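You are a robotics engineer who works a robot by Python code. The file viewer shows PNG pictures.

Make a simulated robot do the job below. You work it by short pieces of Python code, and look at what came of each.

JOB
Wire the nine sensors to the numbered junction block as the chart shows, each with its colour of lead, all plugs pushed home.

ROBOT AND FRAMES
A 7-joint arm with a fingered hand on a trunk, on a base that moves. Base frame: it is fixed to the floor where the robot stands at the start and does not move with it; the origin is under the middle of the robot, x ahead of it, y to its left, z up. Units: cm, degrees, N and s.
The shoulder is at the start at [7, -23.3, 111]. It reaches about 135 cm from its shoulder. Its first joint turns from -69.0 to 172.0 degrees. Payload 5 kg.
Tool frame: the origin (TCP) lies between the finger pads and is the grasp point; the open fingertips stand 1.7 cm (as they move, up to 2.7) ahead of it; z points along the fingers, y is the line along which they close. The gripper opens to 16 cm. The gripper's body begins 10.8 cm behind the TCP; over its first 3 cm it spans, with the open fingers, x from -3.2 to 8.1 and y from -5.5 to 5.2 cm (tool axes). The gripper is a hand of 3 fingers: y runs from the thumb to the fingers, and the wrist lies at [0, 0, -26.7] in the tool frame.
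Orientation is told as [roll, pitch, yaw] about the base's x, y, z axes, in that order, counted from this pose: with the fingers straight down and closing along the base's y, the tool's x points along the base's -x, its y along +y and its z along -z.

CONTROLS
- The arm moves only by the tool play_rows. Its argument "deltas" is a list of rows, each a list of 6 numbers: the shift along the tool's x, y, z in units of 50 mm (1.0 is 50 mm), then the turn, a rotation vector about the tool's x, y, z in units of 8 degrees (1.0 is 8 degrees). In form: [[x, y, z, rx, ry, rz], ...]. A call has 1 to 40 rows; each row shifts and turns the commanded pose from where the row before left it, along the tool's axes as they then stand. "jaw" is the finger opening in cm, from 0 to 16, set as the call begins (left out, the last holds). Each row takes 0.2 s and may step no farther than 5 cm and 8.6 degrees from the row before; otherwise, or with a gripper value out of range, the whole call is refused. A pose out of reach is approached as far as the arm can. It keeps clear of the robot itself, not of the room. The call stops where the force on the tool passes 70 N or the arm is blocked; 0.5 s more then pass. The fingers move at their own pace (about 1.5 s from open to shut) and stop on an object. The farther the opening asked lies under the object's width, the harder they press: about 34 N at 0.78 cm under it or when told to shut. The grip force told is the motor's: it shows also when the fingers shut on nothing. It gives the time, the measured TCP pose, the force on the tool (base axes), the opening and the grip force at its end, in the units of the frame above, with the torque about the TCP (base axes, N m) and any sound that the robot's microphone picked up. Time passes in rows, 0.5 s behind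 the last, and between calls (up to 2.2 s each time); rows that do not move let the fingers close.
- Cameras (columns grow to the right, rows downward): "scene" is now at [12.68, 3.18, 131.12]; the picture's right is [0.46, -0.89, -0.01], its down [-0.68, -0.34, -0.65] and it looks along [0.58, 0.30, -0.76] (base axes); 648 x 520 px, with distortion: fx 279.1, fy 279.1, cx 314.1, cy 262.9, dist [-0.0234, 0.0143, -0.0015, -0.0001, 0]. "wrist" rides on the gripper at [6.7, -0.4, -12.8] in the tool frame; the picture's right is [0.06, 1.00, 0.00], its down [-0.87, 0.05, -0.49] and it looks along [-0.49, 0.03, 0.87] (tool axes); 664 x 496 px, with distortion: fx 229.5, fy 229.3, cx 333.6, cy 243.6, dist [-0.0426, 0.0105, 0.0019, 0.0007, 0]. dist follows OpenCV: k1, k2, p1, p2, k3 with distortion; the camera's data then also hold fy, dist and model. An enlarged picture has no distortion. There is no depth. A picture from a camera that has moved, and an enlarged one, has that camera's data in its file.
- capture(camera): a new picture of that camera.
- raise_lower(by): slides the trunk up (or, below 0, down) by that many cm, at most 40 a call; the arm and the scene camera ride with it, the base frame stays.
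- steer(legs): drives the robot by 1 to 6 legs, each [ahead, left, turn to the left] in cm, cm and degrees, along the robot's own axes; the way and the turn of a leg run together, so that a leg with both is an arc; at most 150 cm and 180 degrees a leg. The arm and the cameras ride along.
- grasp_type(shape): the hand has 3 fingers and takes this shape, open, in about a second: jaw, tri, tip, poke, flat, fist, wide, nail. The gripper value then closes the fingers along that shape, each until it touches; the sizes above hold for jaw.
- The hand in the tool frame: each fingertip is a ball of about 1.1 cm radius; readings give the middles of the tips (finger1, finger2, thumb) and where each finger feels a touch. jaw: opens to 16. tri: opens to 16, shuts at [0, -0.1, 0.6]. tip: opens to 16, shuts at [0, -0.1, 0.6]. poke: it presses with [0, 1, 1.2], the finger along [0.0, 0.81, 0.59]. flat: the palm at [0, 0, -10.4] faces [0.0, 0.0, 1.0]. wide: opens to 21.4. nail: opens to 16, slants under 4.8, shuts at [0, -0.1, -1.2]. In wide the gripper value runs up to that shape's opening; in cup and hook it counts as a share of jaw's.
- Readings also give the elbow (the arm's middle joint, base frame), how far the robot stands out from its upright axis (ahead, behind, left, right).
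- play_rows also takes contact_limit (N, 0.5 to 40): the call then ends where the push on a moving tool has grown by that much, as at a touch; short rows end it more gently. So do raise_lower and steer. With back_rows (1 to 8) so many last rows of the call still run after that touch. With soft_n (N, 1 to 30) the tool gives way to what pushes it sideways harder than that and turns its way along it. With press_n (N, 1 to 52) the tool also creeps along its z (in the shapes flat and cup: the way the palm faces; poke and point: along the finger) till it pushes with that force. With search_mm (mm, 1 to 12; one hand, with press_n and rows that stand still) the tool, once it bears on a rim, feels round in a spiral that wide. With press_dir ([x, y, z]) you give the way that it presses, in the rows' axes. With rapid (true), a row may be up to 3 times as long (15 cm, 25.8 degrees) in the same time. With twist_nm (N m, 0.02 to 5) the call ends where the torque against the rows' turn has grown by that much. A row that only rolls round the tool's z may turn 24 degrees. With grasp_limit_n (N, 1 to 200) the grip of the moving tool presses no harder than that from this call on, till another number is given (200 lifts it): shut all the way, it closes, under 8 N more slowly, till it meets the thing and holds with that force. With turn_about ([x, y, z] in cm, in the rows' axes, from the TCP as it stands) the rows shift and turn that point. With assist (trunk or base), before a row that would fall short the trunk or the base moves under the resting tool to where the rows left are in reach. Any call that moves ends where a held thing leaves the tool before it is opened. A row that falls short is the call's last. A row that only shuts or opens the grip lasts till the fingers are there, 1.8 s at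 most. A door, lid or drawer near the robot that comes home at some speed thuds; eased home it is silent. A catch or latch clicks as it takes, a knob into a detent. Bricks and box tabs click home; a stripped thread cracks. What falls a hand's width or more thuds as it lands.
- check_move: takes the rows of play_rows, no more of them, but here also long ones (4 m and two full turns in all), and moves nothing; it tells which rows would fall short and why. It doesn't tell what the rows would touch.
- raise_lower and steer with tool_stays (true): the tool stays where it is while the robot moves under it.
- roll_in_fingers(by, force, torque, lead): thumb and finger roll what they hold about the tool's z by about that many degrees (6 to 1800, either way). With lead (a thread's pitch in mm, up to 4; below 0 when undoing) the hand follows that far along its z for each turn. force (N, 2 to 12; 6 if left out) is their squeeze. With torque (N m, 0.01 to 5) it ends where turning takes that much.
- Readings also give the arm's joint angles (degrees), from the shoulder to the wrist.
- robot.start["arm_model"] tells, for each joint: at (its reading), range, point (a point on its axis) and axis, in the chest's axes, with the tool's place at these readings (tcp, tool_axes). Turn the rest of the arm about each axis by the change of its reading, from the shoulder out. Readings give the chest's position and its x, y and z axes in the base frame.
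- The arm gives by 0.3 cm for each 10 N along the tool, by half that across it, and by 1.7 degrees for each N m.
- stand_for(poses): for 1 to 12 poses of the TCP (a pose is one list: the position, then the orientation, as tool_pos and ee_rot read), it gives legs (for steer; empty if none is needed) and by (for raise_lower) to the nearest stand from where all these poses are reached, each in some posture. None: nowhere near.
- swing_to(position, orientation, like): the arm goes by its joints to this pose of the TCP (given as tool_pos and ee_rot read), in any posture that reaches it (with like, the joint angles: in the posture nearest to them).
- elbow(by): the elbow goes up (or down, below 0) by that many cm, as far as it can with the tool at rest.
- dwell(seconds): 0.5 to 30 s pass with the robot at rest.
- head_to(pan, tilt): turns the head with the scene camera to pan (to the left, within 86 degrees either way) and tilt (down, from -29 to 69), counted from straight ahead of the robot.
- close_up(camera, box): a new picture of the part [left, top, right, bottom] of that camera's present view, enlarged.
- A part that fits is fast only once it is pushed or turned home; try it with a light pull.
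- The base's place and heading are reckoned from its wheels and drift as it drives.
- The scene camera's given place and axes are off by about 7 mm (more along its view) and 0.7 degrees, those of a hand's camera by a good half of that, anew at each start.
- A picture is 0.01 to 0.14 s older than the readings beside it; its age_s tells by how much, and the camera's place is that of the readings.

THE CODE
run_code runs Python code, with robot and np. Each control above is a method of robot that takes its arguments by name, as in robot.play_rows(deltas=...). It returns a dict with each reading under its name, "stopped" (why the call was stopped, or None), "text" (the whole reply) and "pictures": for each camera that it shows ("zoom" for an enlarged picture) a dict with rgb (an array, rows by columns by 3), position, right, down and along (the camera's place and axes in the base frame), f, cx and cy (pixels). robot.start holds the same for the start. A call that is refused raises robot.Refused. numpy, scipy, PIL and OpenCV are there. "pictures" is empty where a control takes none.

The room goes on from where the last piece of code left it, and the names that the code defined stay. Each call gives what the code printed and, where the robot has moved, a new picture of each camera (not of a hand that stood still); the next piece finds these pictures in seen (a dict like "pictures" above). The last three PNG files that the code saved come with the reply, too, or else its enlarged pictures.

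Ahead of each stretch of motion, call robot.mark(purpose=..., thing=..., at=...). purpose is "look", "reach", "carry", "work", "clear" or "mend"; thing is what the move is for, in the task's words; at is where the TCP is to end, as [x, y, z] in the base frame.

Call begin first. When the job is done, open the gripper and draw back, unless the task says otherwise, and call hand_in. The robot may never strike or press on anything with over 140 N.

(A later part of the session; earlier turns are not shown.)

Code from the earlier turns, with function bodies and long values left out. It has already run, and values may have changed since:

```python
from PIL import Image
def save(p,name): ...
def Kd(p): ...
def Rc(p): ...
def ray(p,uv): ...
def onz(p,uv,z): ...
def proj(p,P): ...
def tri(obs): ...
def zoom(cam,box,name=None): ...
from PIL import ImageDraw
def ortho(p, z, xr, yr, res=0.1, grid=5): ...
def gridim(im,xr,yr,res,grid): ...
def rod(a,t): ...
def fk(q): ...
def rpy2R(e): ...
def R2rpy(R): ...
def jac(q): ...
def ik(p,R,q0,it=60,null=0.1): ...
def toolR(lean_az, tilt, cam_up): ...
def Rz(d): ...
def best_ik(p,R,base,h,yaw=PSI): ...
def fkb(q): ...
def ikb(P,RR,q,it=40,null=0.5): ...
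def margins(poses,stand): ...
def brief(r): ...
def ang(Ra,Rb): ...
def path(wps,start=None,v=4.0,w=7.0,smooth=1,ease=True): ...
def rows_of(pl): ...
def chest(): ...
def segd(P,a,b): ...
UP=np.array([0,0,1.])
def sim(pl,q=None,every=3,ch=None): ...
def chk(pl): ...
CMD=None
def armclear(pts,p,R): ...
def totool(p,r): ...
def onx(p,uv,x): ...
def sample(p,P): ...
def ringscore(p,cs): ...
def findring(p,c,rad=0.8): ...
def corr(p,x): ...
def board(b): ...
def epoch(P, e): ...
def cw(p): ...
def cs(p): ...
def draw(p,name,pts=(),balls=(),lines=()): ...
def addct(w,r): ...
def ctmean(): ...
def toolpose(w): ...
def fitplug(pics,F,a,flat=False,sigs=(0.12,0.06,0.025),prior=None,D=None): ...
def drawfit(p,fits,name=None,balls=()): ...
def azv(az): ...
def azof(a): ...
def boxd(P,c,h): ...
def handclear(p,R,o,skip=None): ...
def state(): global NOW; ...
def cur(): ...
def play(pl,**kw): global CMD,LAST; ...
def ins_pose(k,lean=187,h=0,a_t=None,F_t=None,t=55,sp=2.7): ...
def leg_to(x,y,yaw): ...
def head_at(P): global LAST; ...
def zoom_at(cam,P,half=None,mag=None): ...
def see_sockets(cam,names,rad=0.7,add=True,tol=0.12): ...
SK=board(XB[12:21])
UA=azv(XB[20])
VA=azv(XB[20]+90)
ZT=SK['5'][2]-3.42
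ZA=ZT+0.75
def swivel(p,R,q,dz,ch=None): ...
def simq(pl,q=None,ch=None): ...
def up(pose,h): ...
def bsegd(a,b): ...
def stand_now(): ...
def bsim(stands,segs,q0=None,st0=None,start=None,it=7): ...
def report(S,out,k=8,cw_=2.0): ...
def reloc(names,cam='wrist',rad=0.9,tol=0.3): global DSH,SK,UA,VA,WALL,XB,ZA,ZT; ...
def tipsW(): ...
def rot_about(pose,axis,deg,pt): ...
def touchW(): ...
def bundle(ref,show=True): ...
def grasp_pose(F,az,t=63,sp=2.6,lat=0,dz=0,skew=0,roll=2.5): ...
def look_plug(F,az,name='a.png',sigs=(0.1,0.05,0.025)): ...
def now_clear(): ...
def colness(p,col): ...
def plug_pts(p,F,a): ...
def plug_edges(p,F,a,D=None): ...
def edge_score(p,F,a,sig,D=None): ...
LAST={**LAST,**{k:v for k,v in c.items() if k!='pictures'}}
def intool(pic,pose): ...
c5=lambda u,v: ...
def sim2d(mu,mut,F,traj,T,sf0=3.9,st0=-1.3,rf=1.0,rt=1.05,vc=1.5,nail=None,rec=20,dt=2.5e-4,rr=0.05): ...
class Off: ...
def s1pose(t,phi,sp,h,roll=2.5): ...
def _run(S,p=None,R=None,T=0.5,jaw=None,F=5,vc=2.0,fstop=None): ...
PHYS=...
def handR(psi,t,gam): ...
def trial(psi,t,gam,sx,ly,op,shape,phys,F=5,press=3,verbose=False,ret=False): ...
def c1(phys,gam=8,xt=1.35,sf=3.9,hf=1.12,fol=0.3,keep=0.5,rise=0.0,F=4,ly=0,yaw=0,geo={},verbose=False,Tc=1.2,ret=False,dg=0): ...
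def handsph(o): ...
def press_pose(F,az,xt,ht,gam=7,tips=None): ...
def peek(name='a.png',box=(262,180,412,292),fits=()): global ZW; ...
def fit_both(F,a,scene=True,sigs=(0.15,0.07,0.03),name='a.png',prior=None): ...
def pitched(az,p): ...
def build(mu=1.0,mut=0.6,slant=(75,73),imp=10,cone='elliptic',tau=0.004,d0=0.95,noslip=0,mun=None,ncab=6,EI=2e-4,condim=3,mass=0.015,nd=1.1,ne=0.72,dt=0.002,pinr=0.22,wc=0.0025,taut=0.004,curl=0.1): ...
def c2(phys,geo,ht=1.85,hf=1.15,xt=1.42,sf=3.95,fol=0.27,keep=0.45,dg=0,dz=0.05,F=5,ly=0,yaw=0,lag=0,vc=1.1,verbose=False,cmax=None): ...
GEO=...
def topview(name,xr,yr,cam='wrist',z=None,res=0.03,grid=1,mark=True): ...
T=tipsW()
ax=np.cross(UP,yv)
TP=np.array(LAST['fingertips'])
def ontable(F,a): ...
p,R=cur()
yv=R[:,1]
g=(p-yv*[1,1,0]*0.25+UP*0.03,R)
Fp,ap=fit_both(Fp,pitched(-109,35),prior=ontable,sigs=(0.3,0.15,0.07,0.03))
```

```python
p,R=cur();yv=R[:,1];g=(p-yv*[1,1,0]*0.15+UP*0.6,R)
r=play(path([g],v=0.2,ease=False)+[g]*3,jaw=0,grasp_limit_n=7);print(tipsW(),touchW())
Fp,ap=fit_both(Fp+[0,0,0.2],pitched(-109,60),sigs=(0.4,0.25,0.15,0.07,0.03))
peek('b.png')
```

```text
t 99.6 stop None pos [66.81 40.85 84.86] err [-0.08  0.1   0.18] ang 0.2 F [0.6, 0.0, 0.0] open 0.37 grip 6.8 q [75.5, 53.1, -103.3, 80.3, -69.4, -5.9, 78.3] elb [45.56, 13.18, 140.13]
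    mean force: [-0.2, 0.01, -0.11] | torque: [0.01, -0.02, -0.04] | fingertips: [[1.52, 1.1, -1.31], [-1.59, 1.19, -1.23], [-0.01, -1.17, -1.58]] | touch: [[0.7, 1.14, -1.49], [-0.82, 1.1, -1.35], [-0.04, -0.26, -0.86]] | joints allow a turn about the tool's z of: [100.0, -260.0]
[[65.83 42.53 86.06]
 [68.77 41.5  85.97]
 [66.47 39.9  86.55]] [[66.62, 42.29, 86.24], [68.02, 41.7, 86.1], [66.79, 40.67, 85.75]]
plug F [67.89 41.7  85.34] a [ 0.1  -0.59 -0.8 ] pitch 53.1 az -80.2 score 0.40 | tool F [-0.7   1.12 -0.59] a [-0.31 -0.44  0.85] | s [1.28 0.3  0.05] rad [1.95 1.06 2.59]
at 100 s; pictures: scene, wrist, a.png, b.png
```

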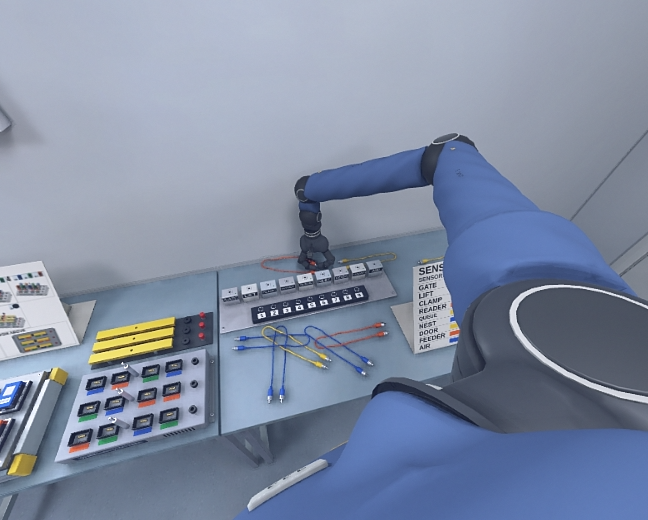

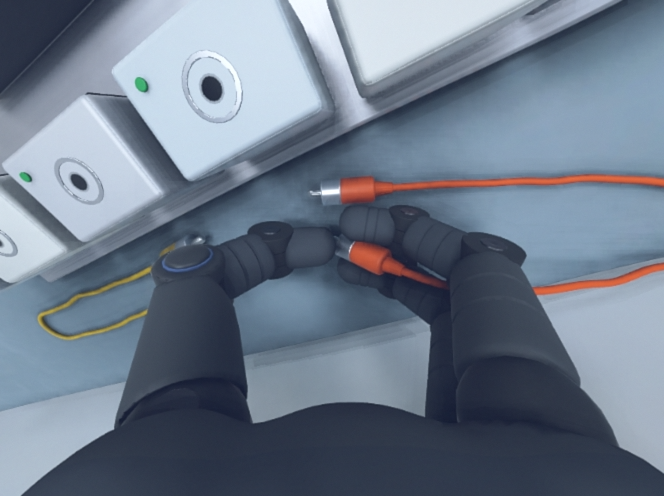

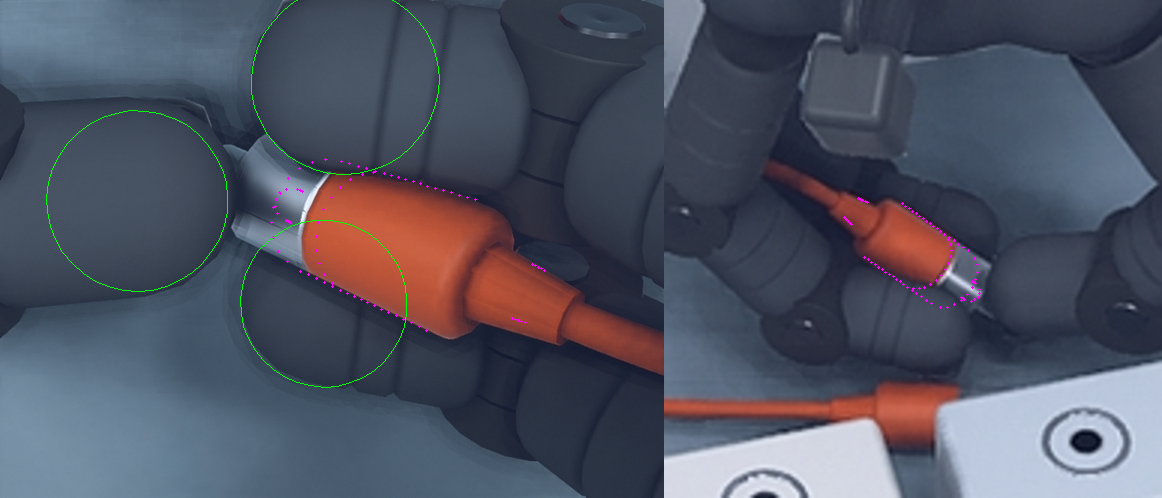

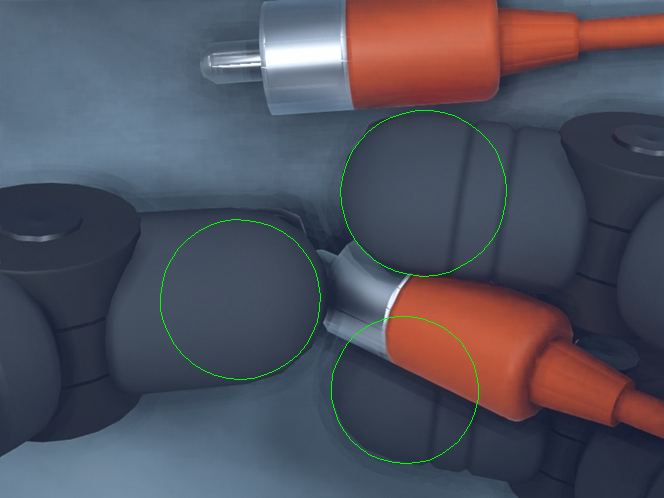

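```python
def fit_hand(ts=(35,50,65,80),ss=(0.8,1.6,2.4),name='a.png',scene=True,extra=None):
    p,R=cur();TP=np.array(LAST['fingertips']);fm=TP[:2].mean(0);c0=p+R@(fm*[0,1,1])
    pts=[c0+R@np.array(v) for v in ([0,-2.5,3],[0,2.5,-3.5],[0,-2.5,-3.5])]
    pics=[cw(zoom_at('wrist',pts,mag=5))]+([cs(zoom_at('scene',pts))] if scene else [])
    def prior(F,a):
        Ft=R.T@(F-p);at=R.T@a;s_=-(fm-Ft)@at;c=Ft-at*s_
        return 1.0*(c[0]-fm[0])**2+(extra(F,a) if extra else 0)
    c=[]
    for t in ts:
        at=np.array([0,-np.cos(np.radians(t)),np.sin(np.radians(t))]);nn=np.array([0,-at[2],at[1]])
        for s_ in ss:
            Ft=fm+nn*0.6+at*s_;c.append(fitplug(pics,p+R@Ft,R@at,sigs=(0.2,),prior=prior))
    c.sort(key=lambda x:-x[2]);c=[fitplug(pics,F,a,sigs=(0.1,0.05,0.025),prior=prior) for F,a,sc in c[:3]];F,a,sc=max(c,key=lambda x:x[2])
    T=TP@R.T+p;at=R.T@a
    print('plug F',F,'pitch %.1f az %.1f score %.2f'%(np.degrees(np.arcsin(-a[2])),azof(a),sc),'| tool F',R.T@(F-p),'a',at,'t %.1f'%np.degrees(np.arctan2(at[2],-at[1])),'| s',-(T-F)@a,'rad',np.linalg.norm(np.cross(T-F,a),axis=1))
    show_fit(pics,F,a,name);return F,a
def show_fit(pics,F,a,name):
    ims=[drawfit(pics[0],[(F,a)],None,balls=[(t,1.0) for t in tipsW()])]
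    if len(pics)>1:
        u,v=proj(pics[1],F-a*1.5)[0];I=Image.fromarray(np.asarray(pics[1]['rgb']).astype(np.uint8)).crop((int(u)-83,int(v)-83,int(u)+83,int(v)+83)).resize((498,498),Image.BICUBIC);D=ImageDraw.Draw(I)
        for x,y in plug_pts(pics[1],F,a)[0]:
            x=(x-int(u)+83+0.5)*3-0.5;y=(y-int(v)+83+0.5)*3-0.5;D.ellipse([x-1,y-1,x+1,y+1],fill=(255,0,255))
        ims.append(I)
    O=Image.new('RGB',(sum(i.width for i in ims),498));x=0
    for i in ims: O.paste(i,(x,0));x+=i.width
    O.save(name)
Fp,ap=fit_hand()
```

```text
plug F [66.99 41.31 85.85] pitch 36.5 az -109.9 score 0.41 | tool F [ 0.01  0.39 -1.02] a [-0.01 -0.74  0.67] t 42.1 | s [ 0.74  0.71 -0.79] rad [1.53 1.65 1.46]
at 100 s; pictures: a.png
```

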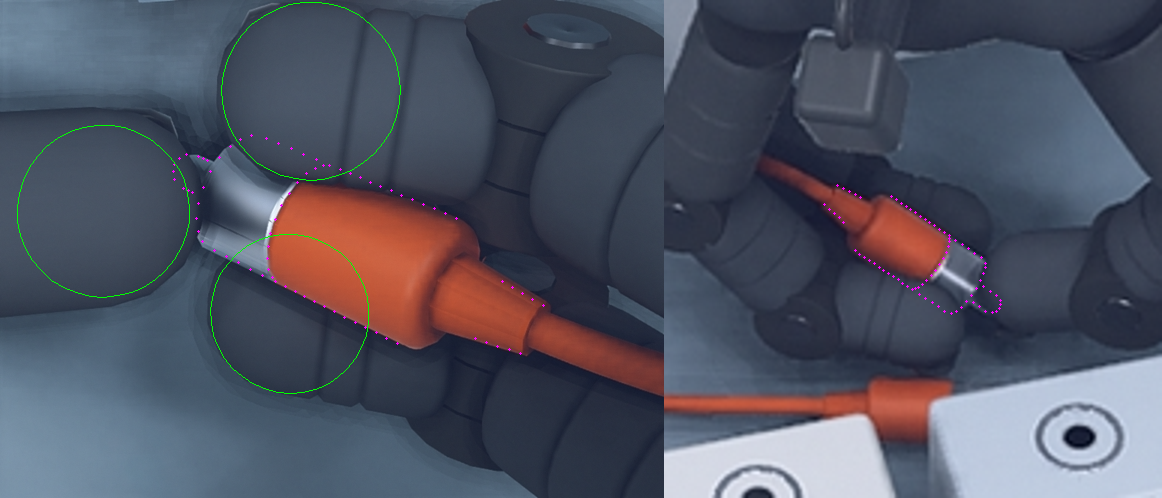

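```python
robot.mark(purpose='mend',thing='orange lead behind the sensors, first plug',at=[float(x) for x in cur()[0]])
p,R=cur();T=tipsW();yv=R[:,1];ax=np.cross(UP,yv);ax/=np.linalg.norm(ax)
g=rot_about((p,R),ax,-15,T[:2].mean(0));g=up(g,0.05);TP=np.array(LAST['fingertips']);print(TP@g[1].T+g[0],handclear(*g,1.5))
r=play(path([g],w=6))
r=play([CMD,CMD],jaw=1.5);print(tipsW(),touchW())
Fp,ap=fit_hand(ts=(20,35,50,65))
```

```text
[[65.83 42.52 86.1 ]
 [68.77 41.51 86.03]
 [66.44 39.84 86.  ]] {'table': 0.51, 'wall': 3.87, 'sens': 1.23, 'block': 10.07, 'chart': 26.97}
t 101.0 stop None pos [67.1  41.18 84.46] err [ 0.17  0.01 -0.17] ang 0.2 F [0.0, -0.3, 0.0] open 0.02 grip 7.0 q [71.2, 61.6, -99.5, 87.3, -54.2, -5.6, 74.1] elb [41.87, 5.29, 140.08]
    torque: [-0.02, 0.0, 0.02] | fingertips: [[1.44, 0.83, -1.31], [-1.53, 0.94, -1.32], [0.0, -0.87, -1.46]] | touch: [[0.77, 0.9, -1.48], [-0.64, 1.5, -1.49], [0.1, 0.08, -1.08]] | joints allow a turn about the tool's z of: [100.0, -260.0]
t 102.6 stop None pos [67.09 41.18 84.46] err [ 0.16  0.02 -0.17] ang 0.2 F [-0.9, 0.1, -0.7] open 1.79 grip 0.1 q [71.1, 61.7, -99.5, 87.3, -54.2, -5.5, 74.1] elb [41.57, 5.25, 140.01]
    mean force: [0.0, -0.06, -0.1] | torque: [-0.01, -0.02, -0.01] | fingertips: [[1.53, 2.09, -1.11], [-1.55, 2.05, -1.19], [-0.03, -1.88, -1.2]] | touch: [[0.97, 2.05, -1.07], [-0.64, 2.7, -1.68], -] | joints allow a turn about the tool's z of: [100.0, -260.0]
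[[66.34 43.49 85.89]
 [69.2  42.34 85.97]
 [66.4  39.26 85.33]] [[66.85, 43.26, 85.85], [68.55, 43.19, 86.56], None]
plug F [67.74 42.74 85.63] pitch 57.4 az -104.7 score 0.32 | tool F [-0.05  1.85 -0.87] a [-0.06 -0.67  0.74] t 48.1 | s [ 0.42  0.29 -2.24] rad [1.56 1.52 3.  ]
at 103 s; pictures: scene, wrist, a.png
```

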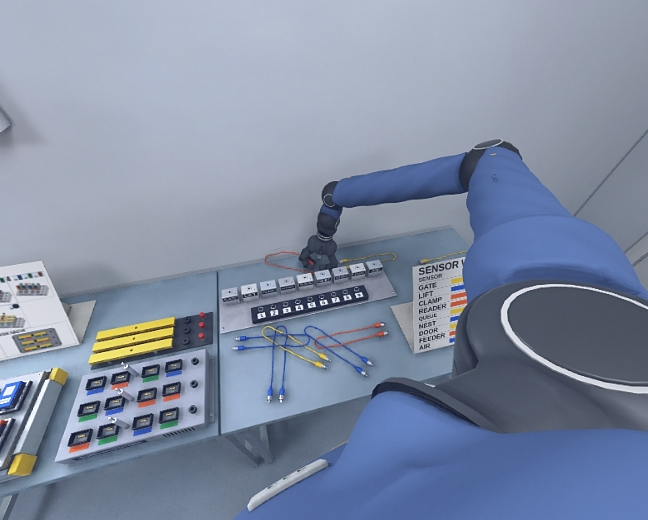

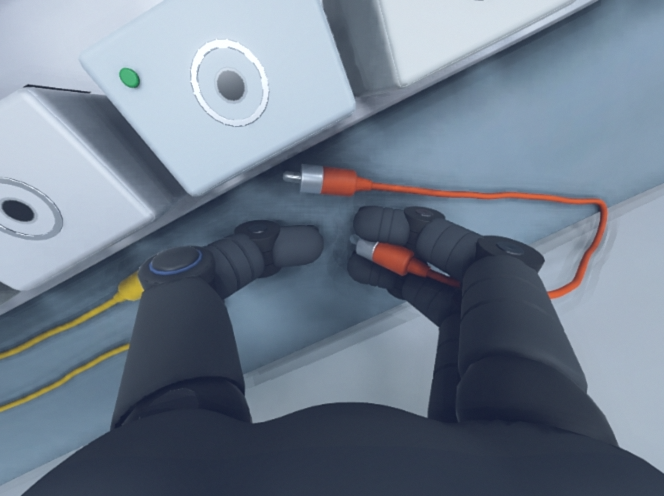

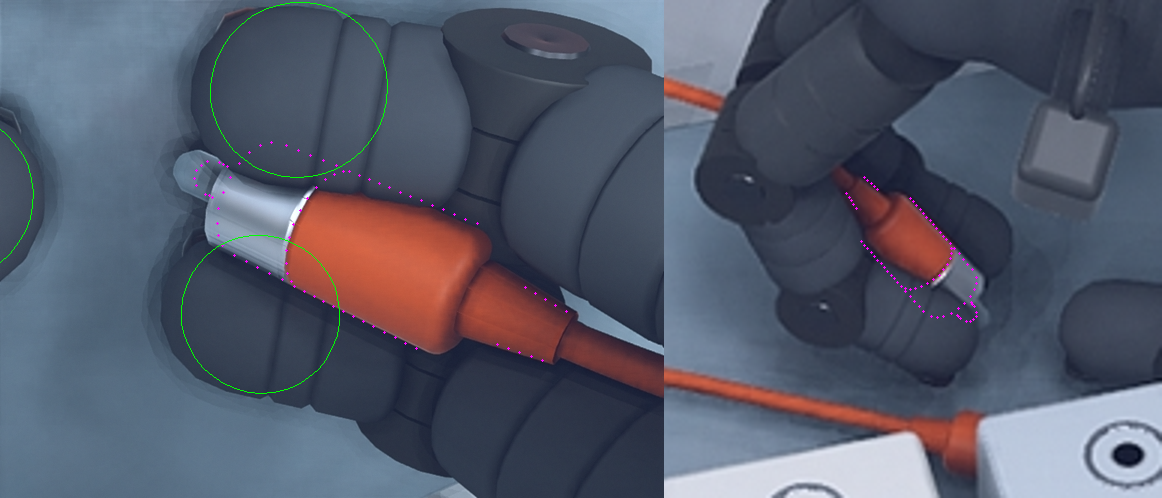

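```python
import inspect
print(LAST['text'])
a=robot.capture(camera='wrist'); b=robot.capture(camera='scene')
from PIL import Image
Image.fromarray(a['pictures']['wrist']['rgb']).resize((1328,992),Image.LANCZOS).save('w.png')
Image.fromarray(b['pictures']['scene']['rgb']).resize((1296,1040),Image.LANCZOS).save('s.png')
```

```text
time: 102.6
tool_pos: [67.05, 41.21, 84.52]
ee_rot: [9.4, 0.1, -20.9]
ft_force: [-0.9, 0.1, -0.7]
mean force: [0.0, -0.06, -0.1]
torque: [-0.01, -0.02, -0.01]
opening: 1.79
grip_force: 0.1
shape: nail
fingertips: [[1.53, 2.09, -1.11], [-1.55, 2.05, -1.19], [-0.03, -1.88, -1.2]]
touch: [[0.97, 2.05, -1.07], [-0.64, 2.7, -1.68], -]
joint angles: [71.1, 61.7, -99.5, 87.3, -54.2, -5.5, 74.1]
elbow: [41.57, 5.25, 140.01]
joints allow a turn about the tool's z of: [100.0, -260.0]
trunk travel left (down, up): [-89.0, 5.0]
robot x, y, heading: [-24.15, 49.52, 29.5]
stands out: [82.4, 28.0, 28.0, 80.2]
chest position: [-23.02, 49.28, 150.22]
chest axes: [[0.8682, 0.4962, -0.0039], [-0.4962, 0.8682, 0.0057], [0.0063, -0.003, 1.0]]
head pan, tilt: [-36.9, 46.8]
at 103 s; pictures: w.png, s.png
```

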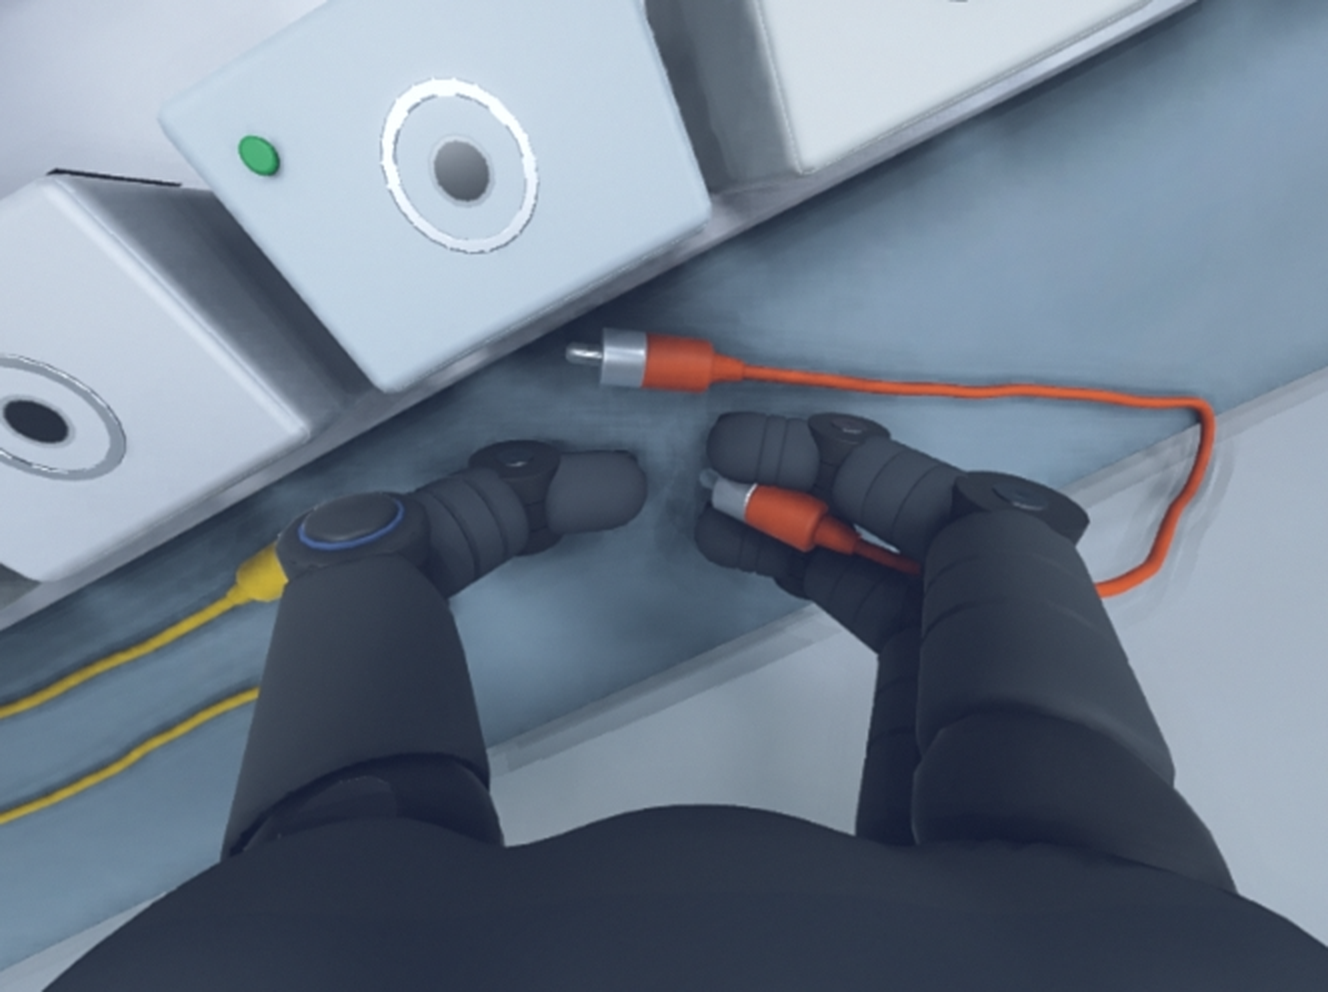

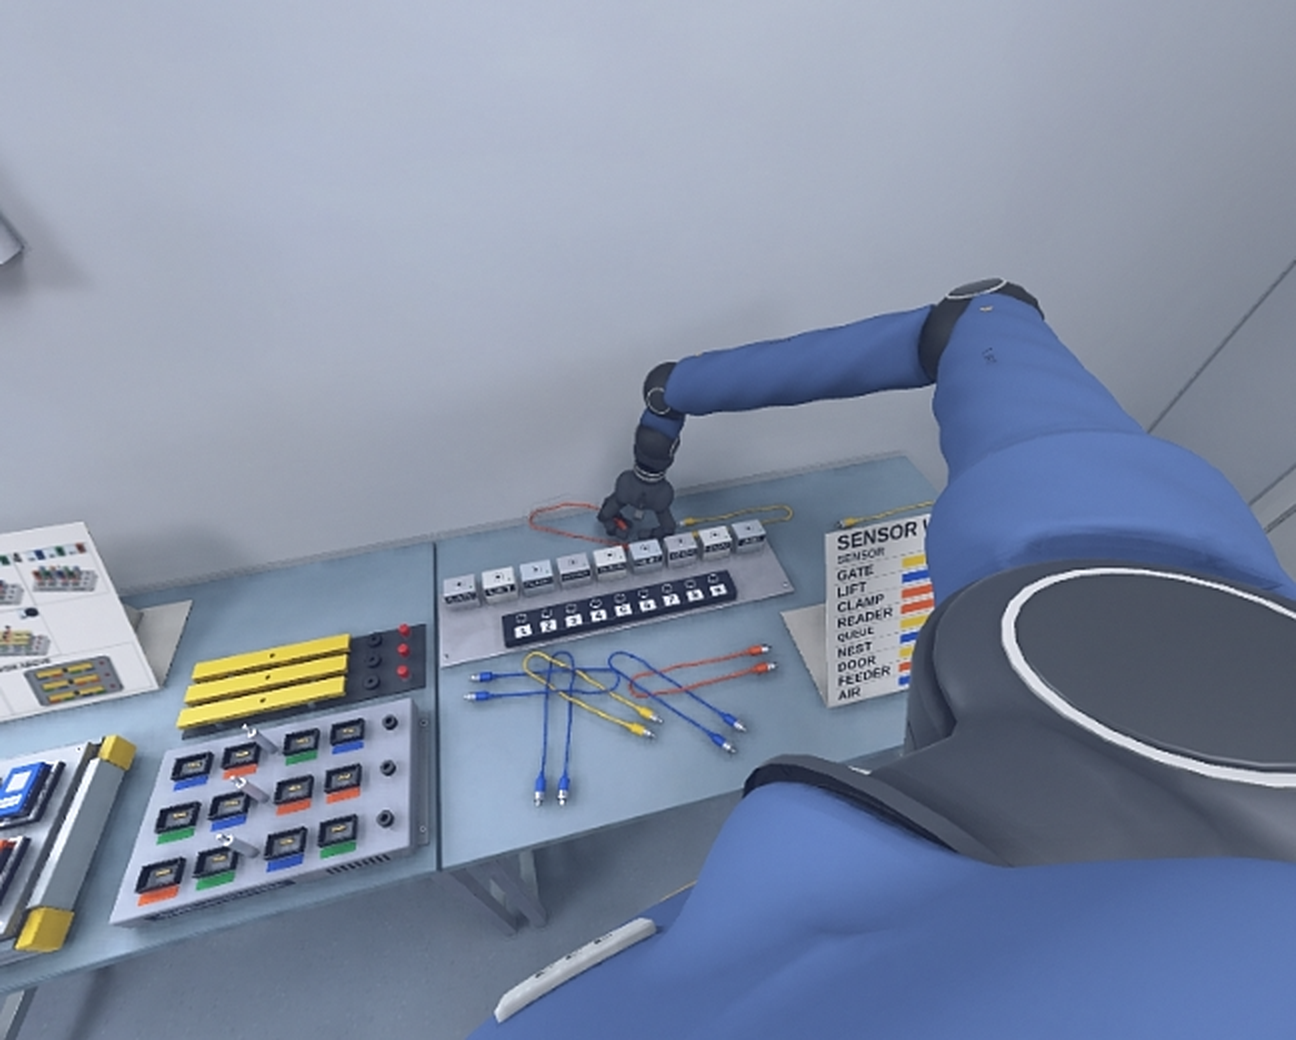

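```python
z0=robot.close_up(camera='wrist',box=[320,190,480,310])['pictures']['zoom']
T=[]
for i in range(3):
    r=robot.dwell(seconds=1.0); print(r['fingertips'],r['touch'],r['time'])
z1=robot.close_up(camera='wrist',box=[320,190,480,310])['pictures']['zoom']
print(z0['rgb'].shape)
Image.fromarray(np.hstack([z0['rgb'],z1['rgb']])).save('a.png')
print(PHYS,GEO)
print([k for k in dir(Off) if not k.startswith('__')])
import mujoco; print(mujoco.__version__)
```

```text
[[1.48, 1.68, -1.09], [-1.51, 1.77, -1.18], [-0.03, -1.88, -1.2]] [[0.82, 1.68, -1.16], [-0.62, 2.16, -1.48], None] 104.1
[[1.43, 1.83, -1.17], [-1.44, 1.8, -1.14], [-0.03, -1.88, -1.2]] [[0.83, 1.85, -1.19], [-0.65, 2.05, -1.4], None] 105.1
[[1.58, 1.78, -1.03], [-1.48, 1.78, -1.17], [-0.03, -1.88, -1.2]] [[0.87, 1.81, -1.18], [-0.56, 2.04, -1.43], None] 106.1
(498, 664, 3)
{'low': {'mu': 0.3, 'mut': 0.3, 'imp': 10}, 'creep': {'mu': 1.0, 'mut': 0.6, 'imp': 1, 'cone': 'pyramidal'}, 'high': {'mu': 1.0, 'mut': 0.6, 'imp': 10}, 'mid': {'mu': 0.55, 'mut': 0.5, 'imp': 10}, 'creep2': {'mu': 1.0, 'mut': 0.6, 'imp': 1}} {'thin': {'EI': 0.0003}, 'thinsoft': {'EI': 0.0003, 'taut': 0.02, 'wc': 0.004}, 'fat': {'pinr': 0.5, 'EI': 0.0003, 'taut': 0.015}, 'heavy': {'EI': 0.0008, 'wc': 0.008, 'mass': 0.03}}
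['info', 'plug', 'run', 'tips']
3.10.0
at 106 s; pictures: scene, wrist, a.png
```

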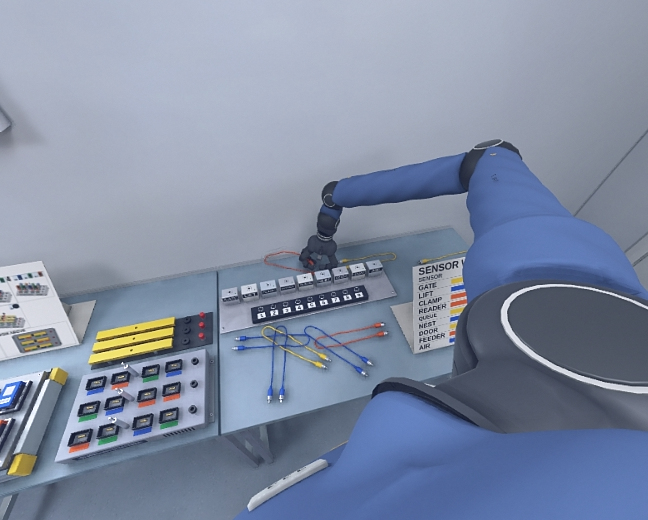

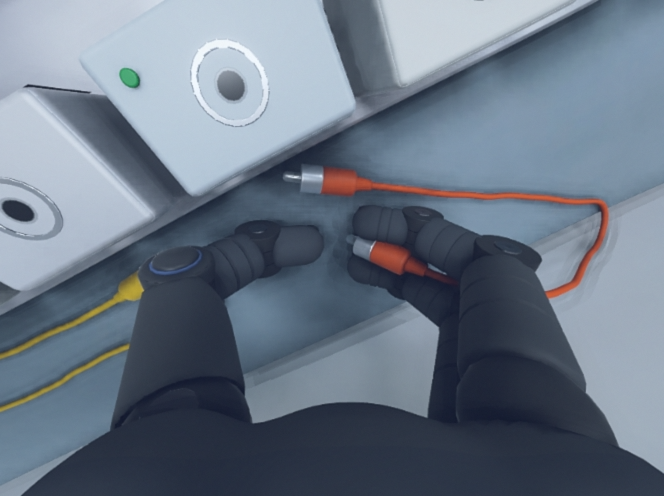

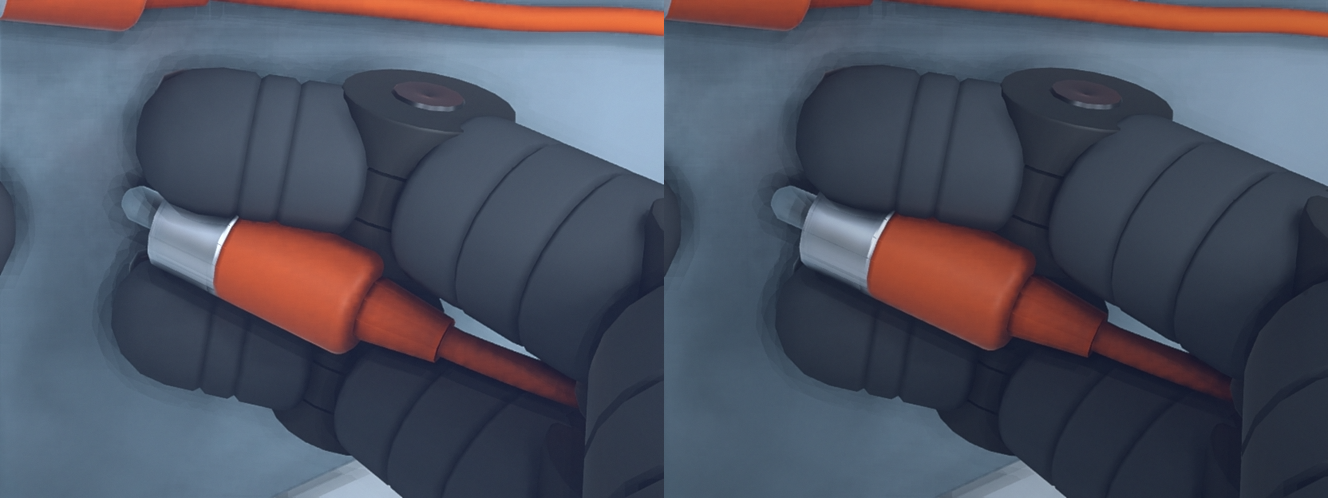

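```python
p,R=cur()
y=R[:,1].copy(); y[2]=0; y/=np.linalg.norm(y)
Rv=np.stack([np.cross(y,-UP),y,-UP],1)
tg=(p+UP*3.0+y*(-0.8),Rv)
print(handclear(*tg,6))
robot.mark(purpose='mend',thing='orange lead plug wedged between the fingers',at=list(map(float,tg[0])))
r=play(path([tg],v=2))
r=play([tg]*4,jaw=6.0)
z=robot.close_up(camera='wrist',box=[320,170,520,320])['pictures']['zoom']
zs=zoom_at('scene',[tg[0]+np.array([0,8,6]),tg[0]+np.array([0,-8,-3])])
Image.fromarray(z['rgb']).save('a.png');Image.fromarray(zs['rgb']).save('b.png')
```

```text
{'table': 3.66, 'wall': 2.88, 'sens': 1.54, 'block': 10.6, 'chart': 30.28}
t 107.2 stop None pos [66.77 40.43 87.46] err [-0.03 -0.   -0.  ] ang 0.4 F [-0.5, 0.0, 0.8] open 1.49 grip 0.1 q [75.2, 58.4, -100.2, 85.8, -66.2, -6.3, 77.3] elb [43.79, 8.59, 141.37]
    torque: [-0.05, 0.02, -0.01] | fingertips: [[1.44, 1.85, -1.19], [-1.5, 1.83, -1.08], [-0.03, -1.88, -1.2]] | touch: [[0.75, 1.73, -1.09], [-0.63, 2.09, -1.35], -] | joints allow a turn about the tool's z of: [100.0, -260.0]
t 108.6 stop None pos [66.8  40.46 87.47] err [-0.01  0.03  0.01] ang 0.4 F [-0.4, -0.3, -0.1] open 6.15 grip 0.1 q [75.2, 58.3, -100.2, 85.7, -66.3, -6.3, 77.4] elb [43.79, 8.59, 141.37]
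    mean force: [0.31, 0.02, -0.05] | torque: [0.0, 0.0, 0.0] | fingertips: [[1.47, 4.15, -0.23], [-1.55, 4.19, -0.23], [0.02, -4.2, -0.42]] | joints allow a turn about the tool's z of: [100.0, -260.0]
at 109 s; pictures: scene, wrist, a.png, b.png
```

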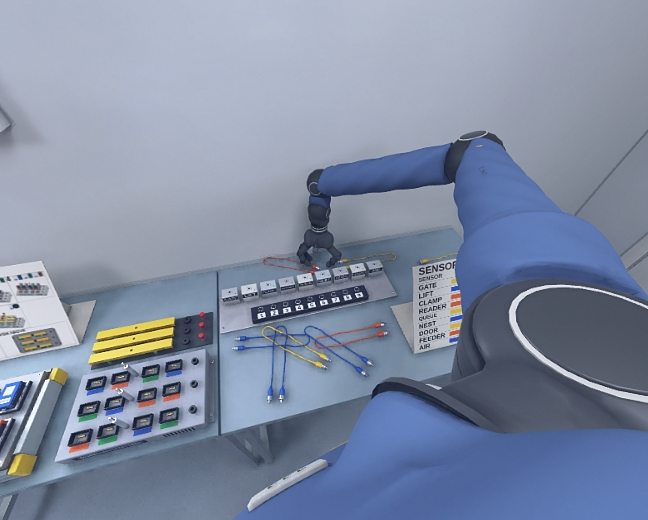

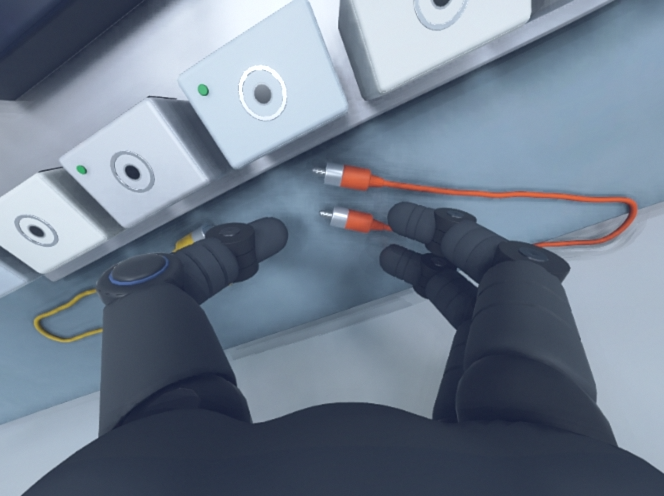

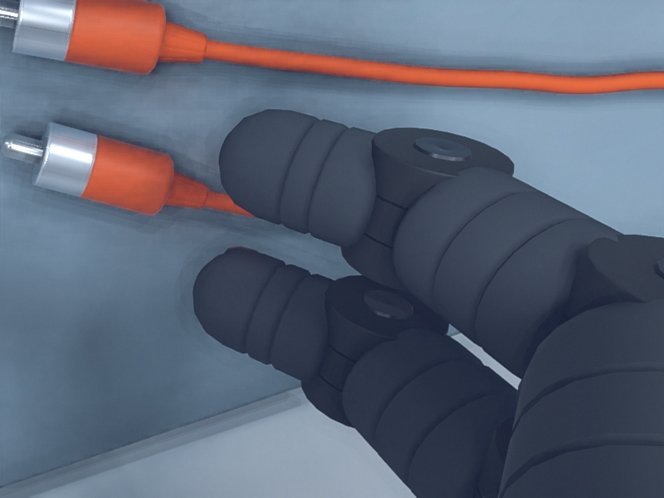

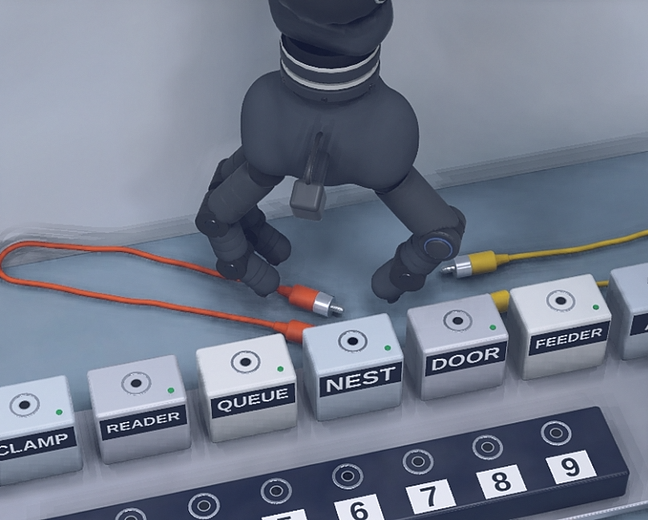

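```python
p,R=cur()
W=cw(robot.capture(camera='wrist')['pictures']['wrist'])
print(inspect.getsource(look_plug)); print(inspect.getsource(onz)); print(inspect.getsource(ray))
f1=onz(W,(333,215),ZA); t1=onz(W,(372,222),ZA); f2=onz(W,(325,172),ZA); t2=onz(W,(369,180),ZA)
print(f1,azof(f1-t1),f2,azof(f2-t2))
def on_toolx(W,px,x):
    d=R.T@ray(W,px); o=R.T@(np.array(W['position'])-p); return o+d*(x-o[0])/d[0]
print('f1 distal joint',on_toolx(W,(453.5,214.5),2.55),'f2',on_toolx(W,(436.5,261),-0.45),'knuckle',on_toolx(W,(533,253),2.8))
COL='o'
Fa,aa=look_plug(f1,azof(f1-t1),'a.png')[:2]
Fb,ab=look_plug(f2,azof(f2-t2),'b.png')[:2]
```

```text
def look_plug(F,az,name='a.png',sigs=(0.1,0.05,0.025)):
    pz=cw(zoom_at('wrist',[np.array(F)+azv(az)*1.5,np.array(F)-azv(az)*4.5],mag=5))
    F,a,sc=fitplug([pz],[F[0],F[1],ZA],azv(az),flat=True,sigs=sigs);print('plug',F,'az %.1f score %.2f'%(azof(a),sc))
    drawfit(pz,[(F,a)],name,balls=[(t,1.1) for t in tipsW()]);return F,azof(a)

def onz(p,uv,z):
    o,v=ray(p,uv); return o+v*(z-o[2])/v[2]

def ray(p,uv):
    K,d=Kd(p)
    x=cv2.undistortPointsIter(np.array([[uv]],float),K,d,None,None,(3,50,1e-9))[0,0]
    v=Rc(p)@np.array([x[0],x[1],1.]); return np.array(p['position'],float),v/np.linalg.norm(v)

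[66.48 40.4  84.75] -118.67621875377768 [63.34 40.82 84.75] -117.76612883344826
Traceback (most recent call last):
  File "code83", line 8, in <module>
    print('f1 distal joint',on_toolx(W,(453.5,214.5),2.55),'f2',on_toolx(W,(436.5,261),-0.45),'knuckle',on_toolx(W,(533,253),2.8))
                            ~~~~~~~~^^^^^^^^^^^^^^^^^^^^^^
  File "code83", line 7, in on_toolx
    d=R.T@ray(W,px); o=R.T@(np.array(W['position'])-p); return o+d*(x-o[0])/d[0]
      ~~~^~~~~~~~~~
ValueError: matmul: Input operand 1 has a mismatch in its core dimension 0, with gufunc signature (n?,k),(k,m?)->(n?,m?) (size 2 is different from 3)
at 109 s; pictures: none, as the robot has not moved
```

```python
def on_toolx(W,px,x):
    p,R=cur();o,v=ray(W,px);d=R.T@v;o=R.T@(o-p); return o+d*(x-o[0])/d[0]
print('f1 distal joint',on_toolx(W,(453.5,214.5),2.55),'f2',on_toolx(W,(436.5,261),-0.45),'knuckle',on_toolx(W,(533,253),2.8))
Fa,aa=look_plug(f1,azof(f1-t1),'a.png')
Fb,ab=look_plug(f2,azof(f2-t2),'b.png')
print(azof(R[:,1]), SK['NEST'],SK['DOOR'])
for F in (Fa,Fb): print((F-SK['QUEUE'])@UA,(F-SK['QUEUE'])@VA)
```

```text
f1 distal joint [ 2.55  6.08 -1.77] f2 [-0.45  6.   -1.76] knuckle [ 2.8   7.12 -5.94]
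plug [66.46 40.29 84.75] az -121.5 score 0.24
plug [63.4  40.84 84.75] az -117.7 score 0.26
69.11478386256182 [58.62 39.91 90.01] [59.48 32.96 90.01]
7.825175675468018 -7.580199438165446
4.851005516720843 -6.6583235400282
at 109 s; pictures: a.png, b.png
```

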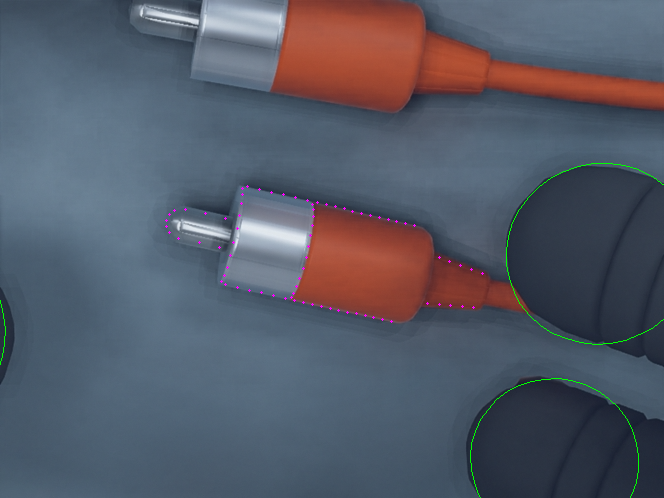

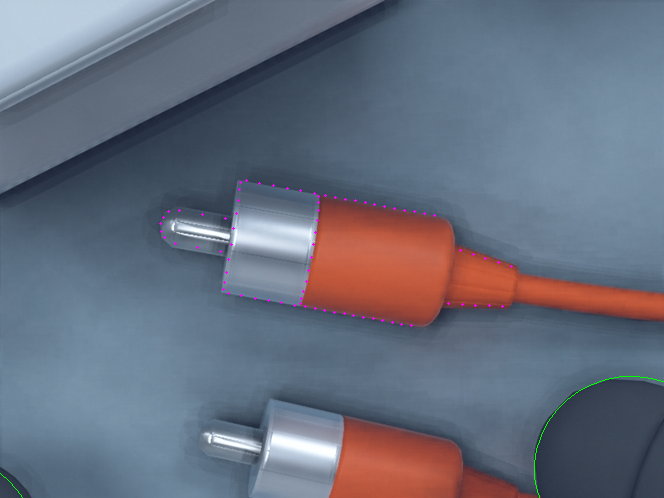

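```python
def fork_pose(F,az,s,h,gam,tip=(2.3,-1.2)):
    a=azv(az);y=-a;R0=np.stack([np.cross(y,-UP),y,-UP],1)
    R=R0@rod([1.,0,0],np.radians(gam))
    if R[2,1]>0: R=R0@rod([1.,0,0],-np.radians(gam))   # finger side down
    c=np.array([F[0],F[1],ZT+h])-a*s
    return c-R@np.array([0,tip[0],tip[1]]),R
for az in (-121.5,-116):
  for gam in (10,14):
    P=fork_pose(Fa,az,1.9,1.1,gam);print(az,gam,handclear(*P,2.4),P[0])
```

```text
-121.5 10 {'table': 0.1, 'wall': 2.24, 'sens': 0.48, 'block': 9.5, 'chart': 32.53} [66.16 39.8  84.31]
-121.5 14 {'table': -0.01, 'wall': 1.14, 'sens': 0.99, 'block': 9.96, 'chart': 32.65} [66.14 39.76 84.49]
-116 10 {'table': 0.1, 'wall': 2.56, 'sens': 0.91, 'block': 9.97, 'chart': 32.56} [66.21 39.77 84.31]
-116 14 {'table': -0.01, 'wall': 1.59, 'sens': 1.41, 'block': 10.39, 'chart': 32.84} [66.19 39.73 84.49]
at 109 s; pictures: none, as the robot has not moved
```

```python
P0=fork_pose(Fa,-119,1.9,2.2,9)
c=Fa-azv(aa)*1.9; c0=Fa-azv(-119)*1.9; dd=c-c0
P0=(P0[0]+dd,P0[1])
robot.mark(purpose='reach',thing='orange lead plug',at=list(map(float,P0[0]-UP*1.1)))
r=play(path([P0],v=1.0,w=3)+[P0]*2,jaw=2.4)
T=tipsW();print(T[:,2]-ZT, T[:2].mean(0)-c)
peek('a.png',box=(280,170,440,290),fits=[(Fa,azv(aa))])
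```

```text
t 111.2 stop None pos [66.12 39.83 85.51] err [-0.14  0.07  0.14] ang 0.2 F [-0.3, 0.2, 0.1] open 2.48 grip 0.1 q [76.2, 52.4, -103.3, 79.5, -73.8, -4.9, 86.6] elb [45.8, 13.83, 140.3]
    mean force: [0.03, 0.03, -0.12] | torque: [0.02, 0.0, -0.04] | fingertips: [[1.47, 2.28, -1.18], [-1.54, 2.36, -1.07], [-0.03, -2.38, -1.32]] | joints allow a turn about the tool's z of: [90.0, -270.0]
[2.31 2.19 3.2 ] [-0.11  0.06  1.5 ]
at 111 s; pictures: scene, wrist, a.png
```

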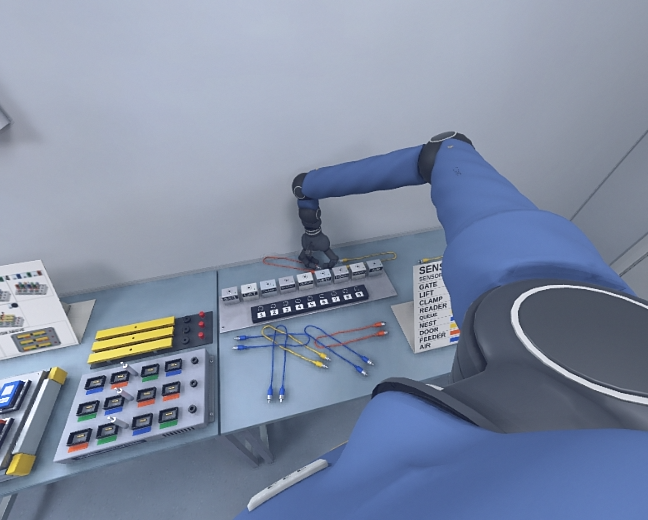

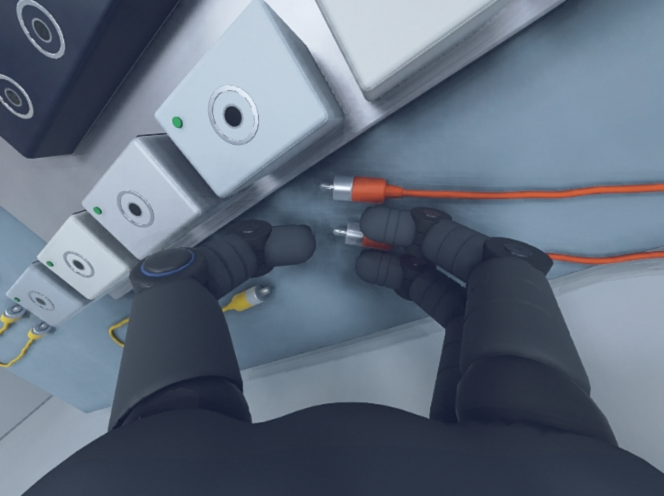

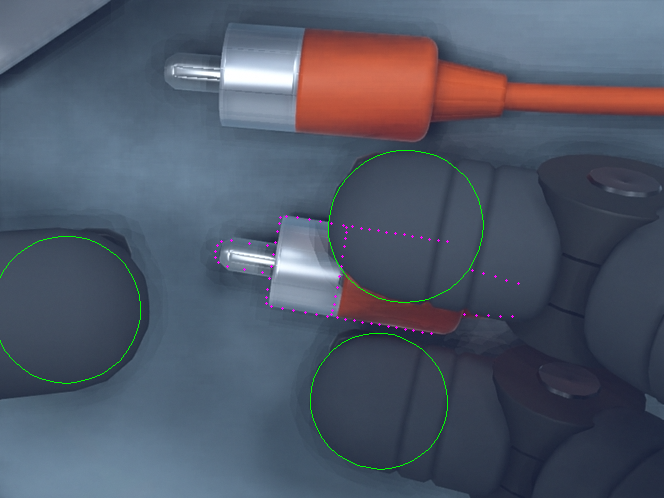

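```python
def rel(d,n=1,still=0,**kw):
    p,R=cur();d=np.array(d,float)
    rows=[list(R.T@d/5/n)+[0,0,0]]*n+[[0]*6]*still
    global LAST
    LAST=robot.play_rows(deltas=[[float(v) for v in r] for r in rows],**kw);return LAST
def brief2():
    p,R=cur();r=LAST
    print('t',r['time'],r['stopped'],'h',np.round(tipsW()[:,2]-ZT,2),'p',p,'F',r.get('mean force',r['ft_force']),'op',r['opening'],r['grip_force'],'tips',r['fingertips'],'touch',r.get('touch'))
robot.mark(purpose='reach',thing='orange lead plug',at=list(map(float,P0[0]-UP*1.1)))
rel([0.1,-0.05,-0.4],2,3);brief2()
for i in range(6):
    rel([0,0,-0.17],1,3);brief2()
    f=LAST.get('mean force',LAST['ft_force'])
    if abs(f[2])>9 or tipsW()[:2,2].mean()-ZT<1.1: break
peek('a.png',box=(280,170,440,290),fits=[(Fa,azv(aa))])
```

```text
t 112.3 None h [1.95 1.99 2.84] p [66.21 39.73 85.15] F [-0.47, -0.41, 0.4] op 2.49 0.0 tips [[1.47, 2.28, -1.18], [-1.46, 2.33, -1.23], [-0.03, -2.38, -1.32]] touch None
t 113.2 None h [1.81 1.85 2.69] p [66.32 39.64 85.01] F [0.28, -0.18, -0.07] op 2.49 0.2 tips [[1.47, 2.28, -1.18], [-1.46, 2.33, -1.23], [-0.03, -2.38, -1.32]] touch None
t 114.1 None h [1.75 1.7  2.57] p [66.25 39.78 84.88] F [0.5, 0.28, 1.66] op 2.38 0.2 tips [[1.48, 2.24, -1.24], [-1.46, 2.16, -1.18], [-0.03, -2.38, -1.32]] touch [[0.62, 2.25, -0.64], [-0.65, 2.33, -0.73], None]
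t 115.2 None h [1.7  1.65 2.51] p [66.29 39.79 84.83] F [-0.12, 0.21, 3.83] op 2.37 0.1 tips [[1.48, 2.24, -1.24], [-1.46, 2.16, -1.18], [-0.03, -2.38, -1.32]] touch [[0.52, 2.22, -0.66], [-0.51, 2.31, -0.79], None]
t 116.3 None h [1.55 1.5  2.33] p [66.4  39.68 84.66] F [-1.34, -0.59, 7.2] op 2.41 0.0 tips [[1.48, 2.24, -1.24], [-1.46, 2.16, -1.18], [-0.03, -2.38, -1.32]] touch [[0.69, 2.18, -0.81], [-0.55, 2.48, -0.76], None]
t 117.6 None h [1.51 1.46 2.28] p [66.43 39.74 84.61] F [-2.06, -0.94, 12.36] op 2.37 0.0 tips [[1.48, 2.24, -1.24], [-1.46, 2.16, -1.18], [-0.03, -2.38, -1.32]] touch [[0.76, 2.18, -0.74], [-0.7, 2.38, -0.77], None]
at 118 s; pictures: scene, wrist, a.png
```

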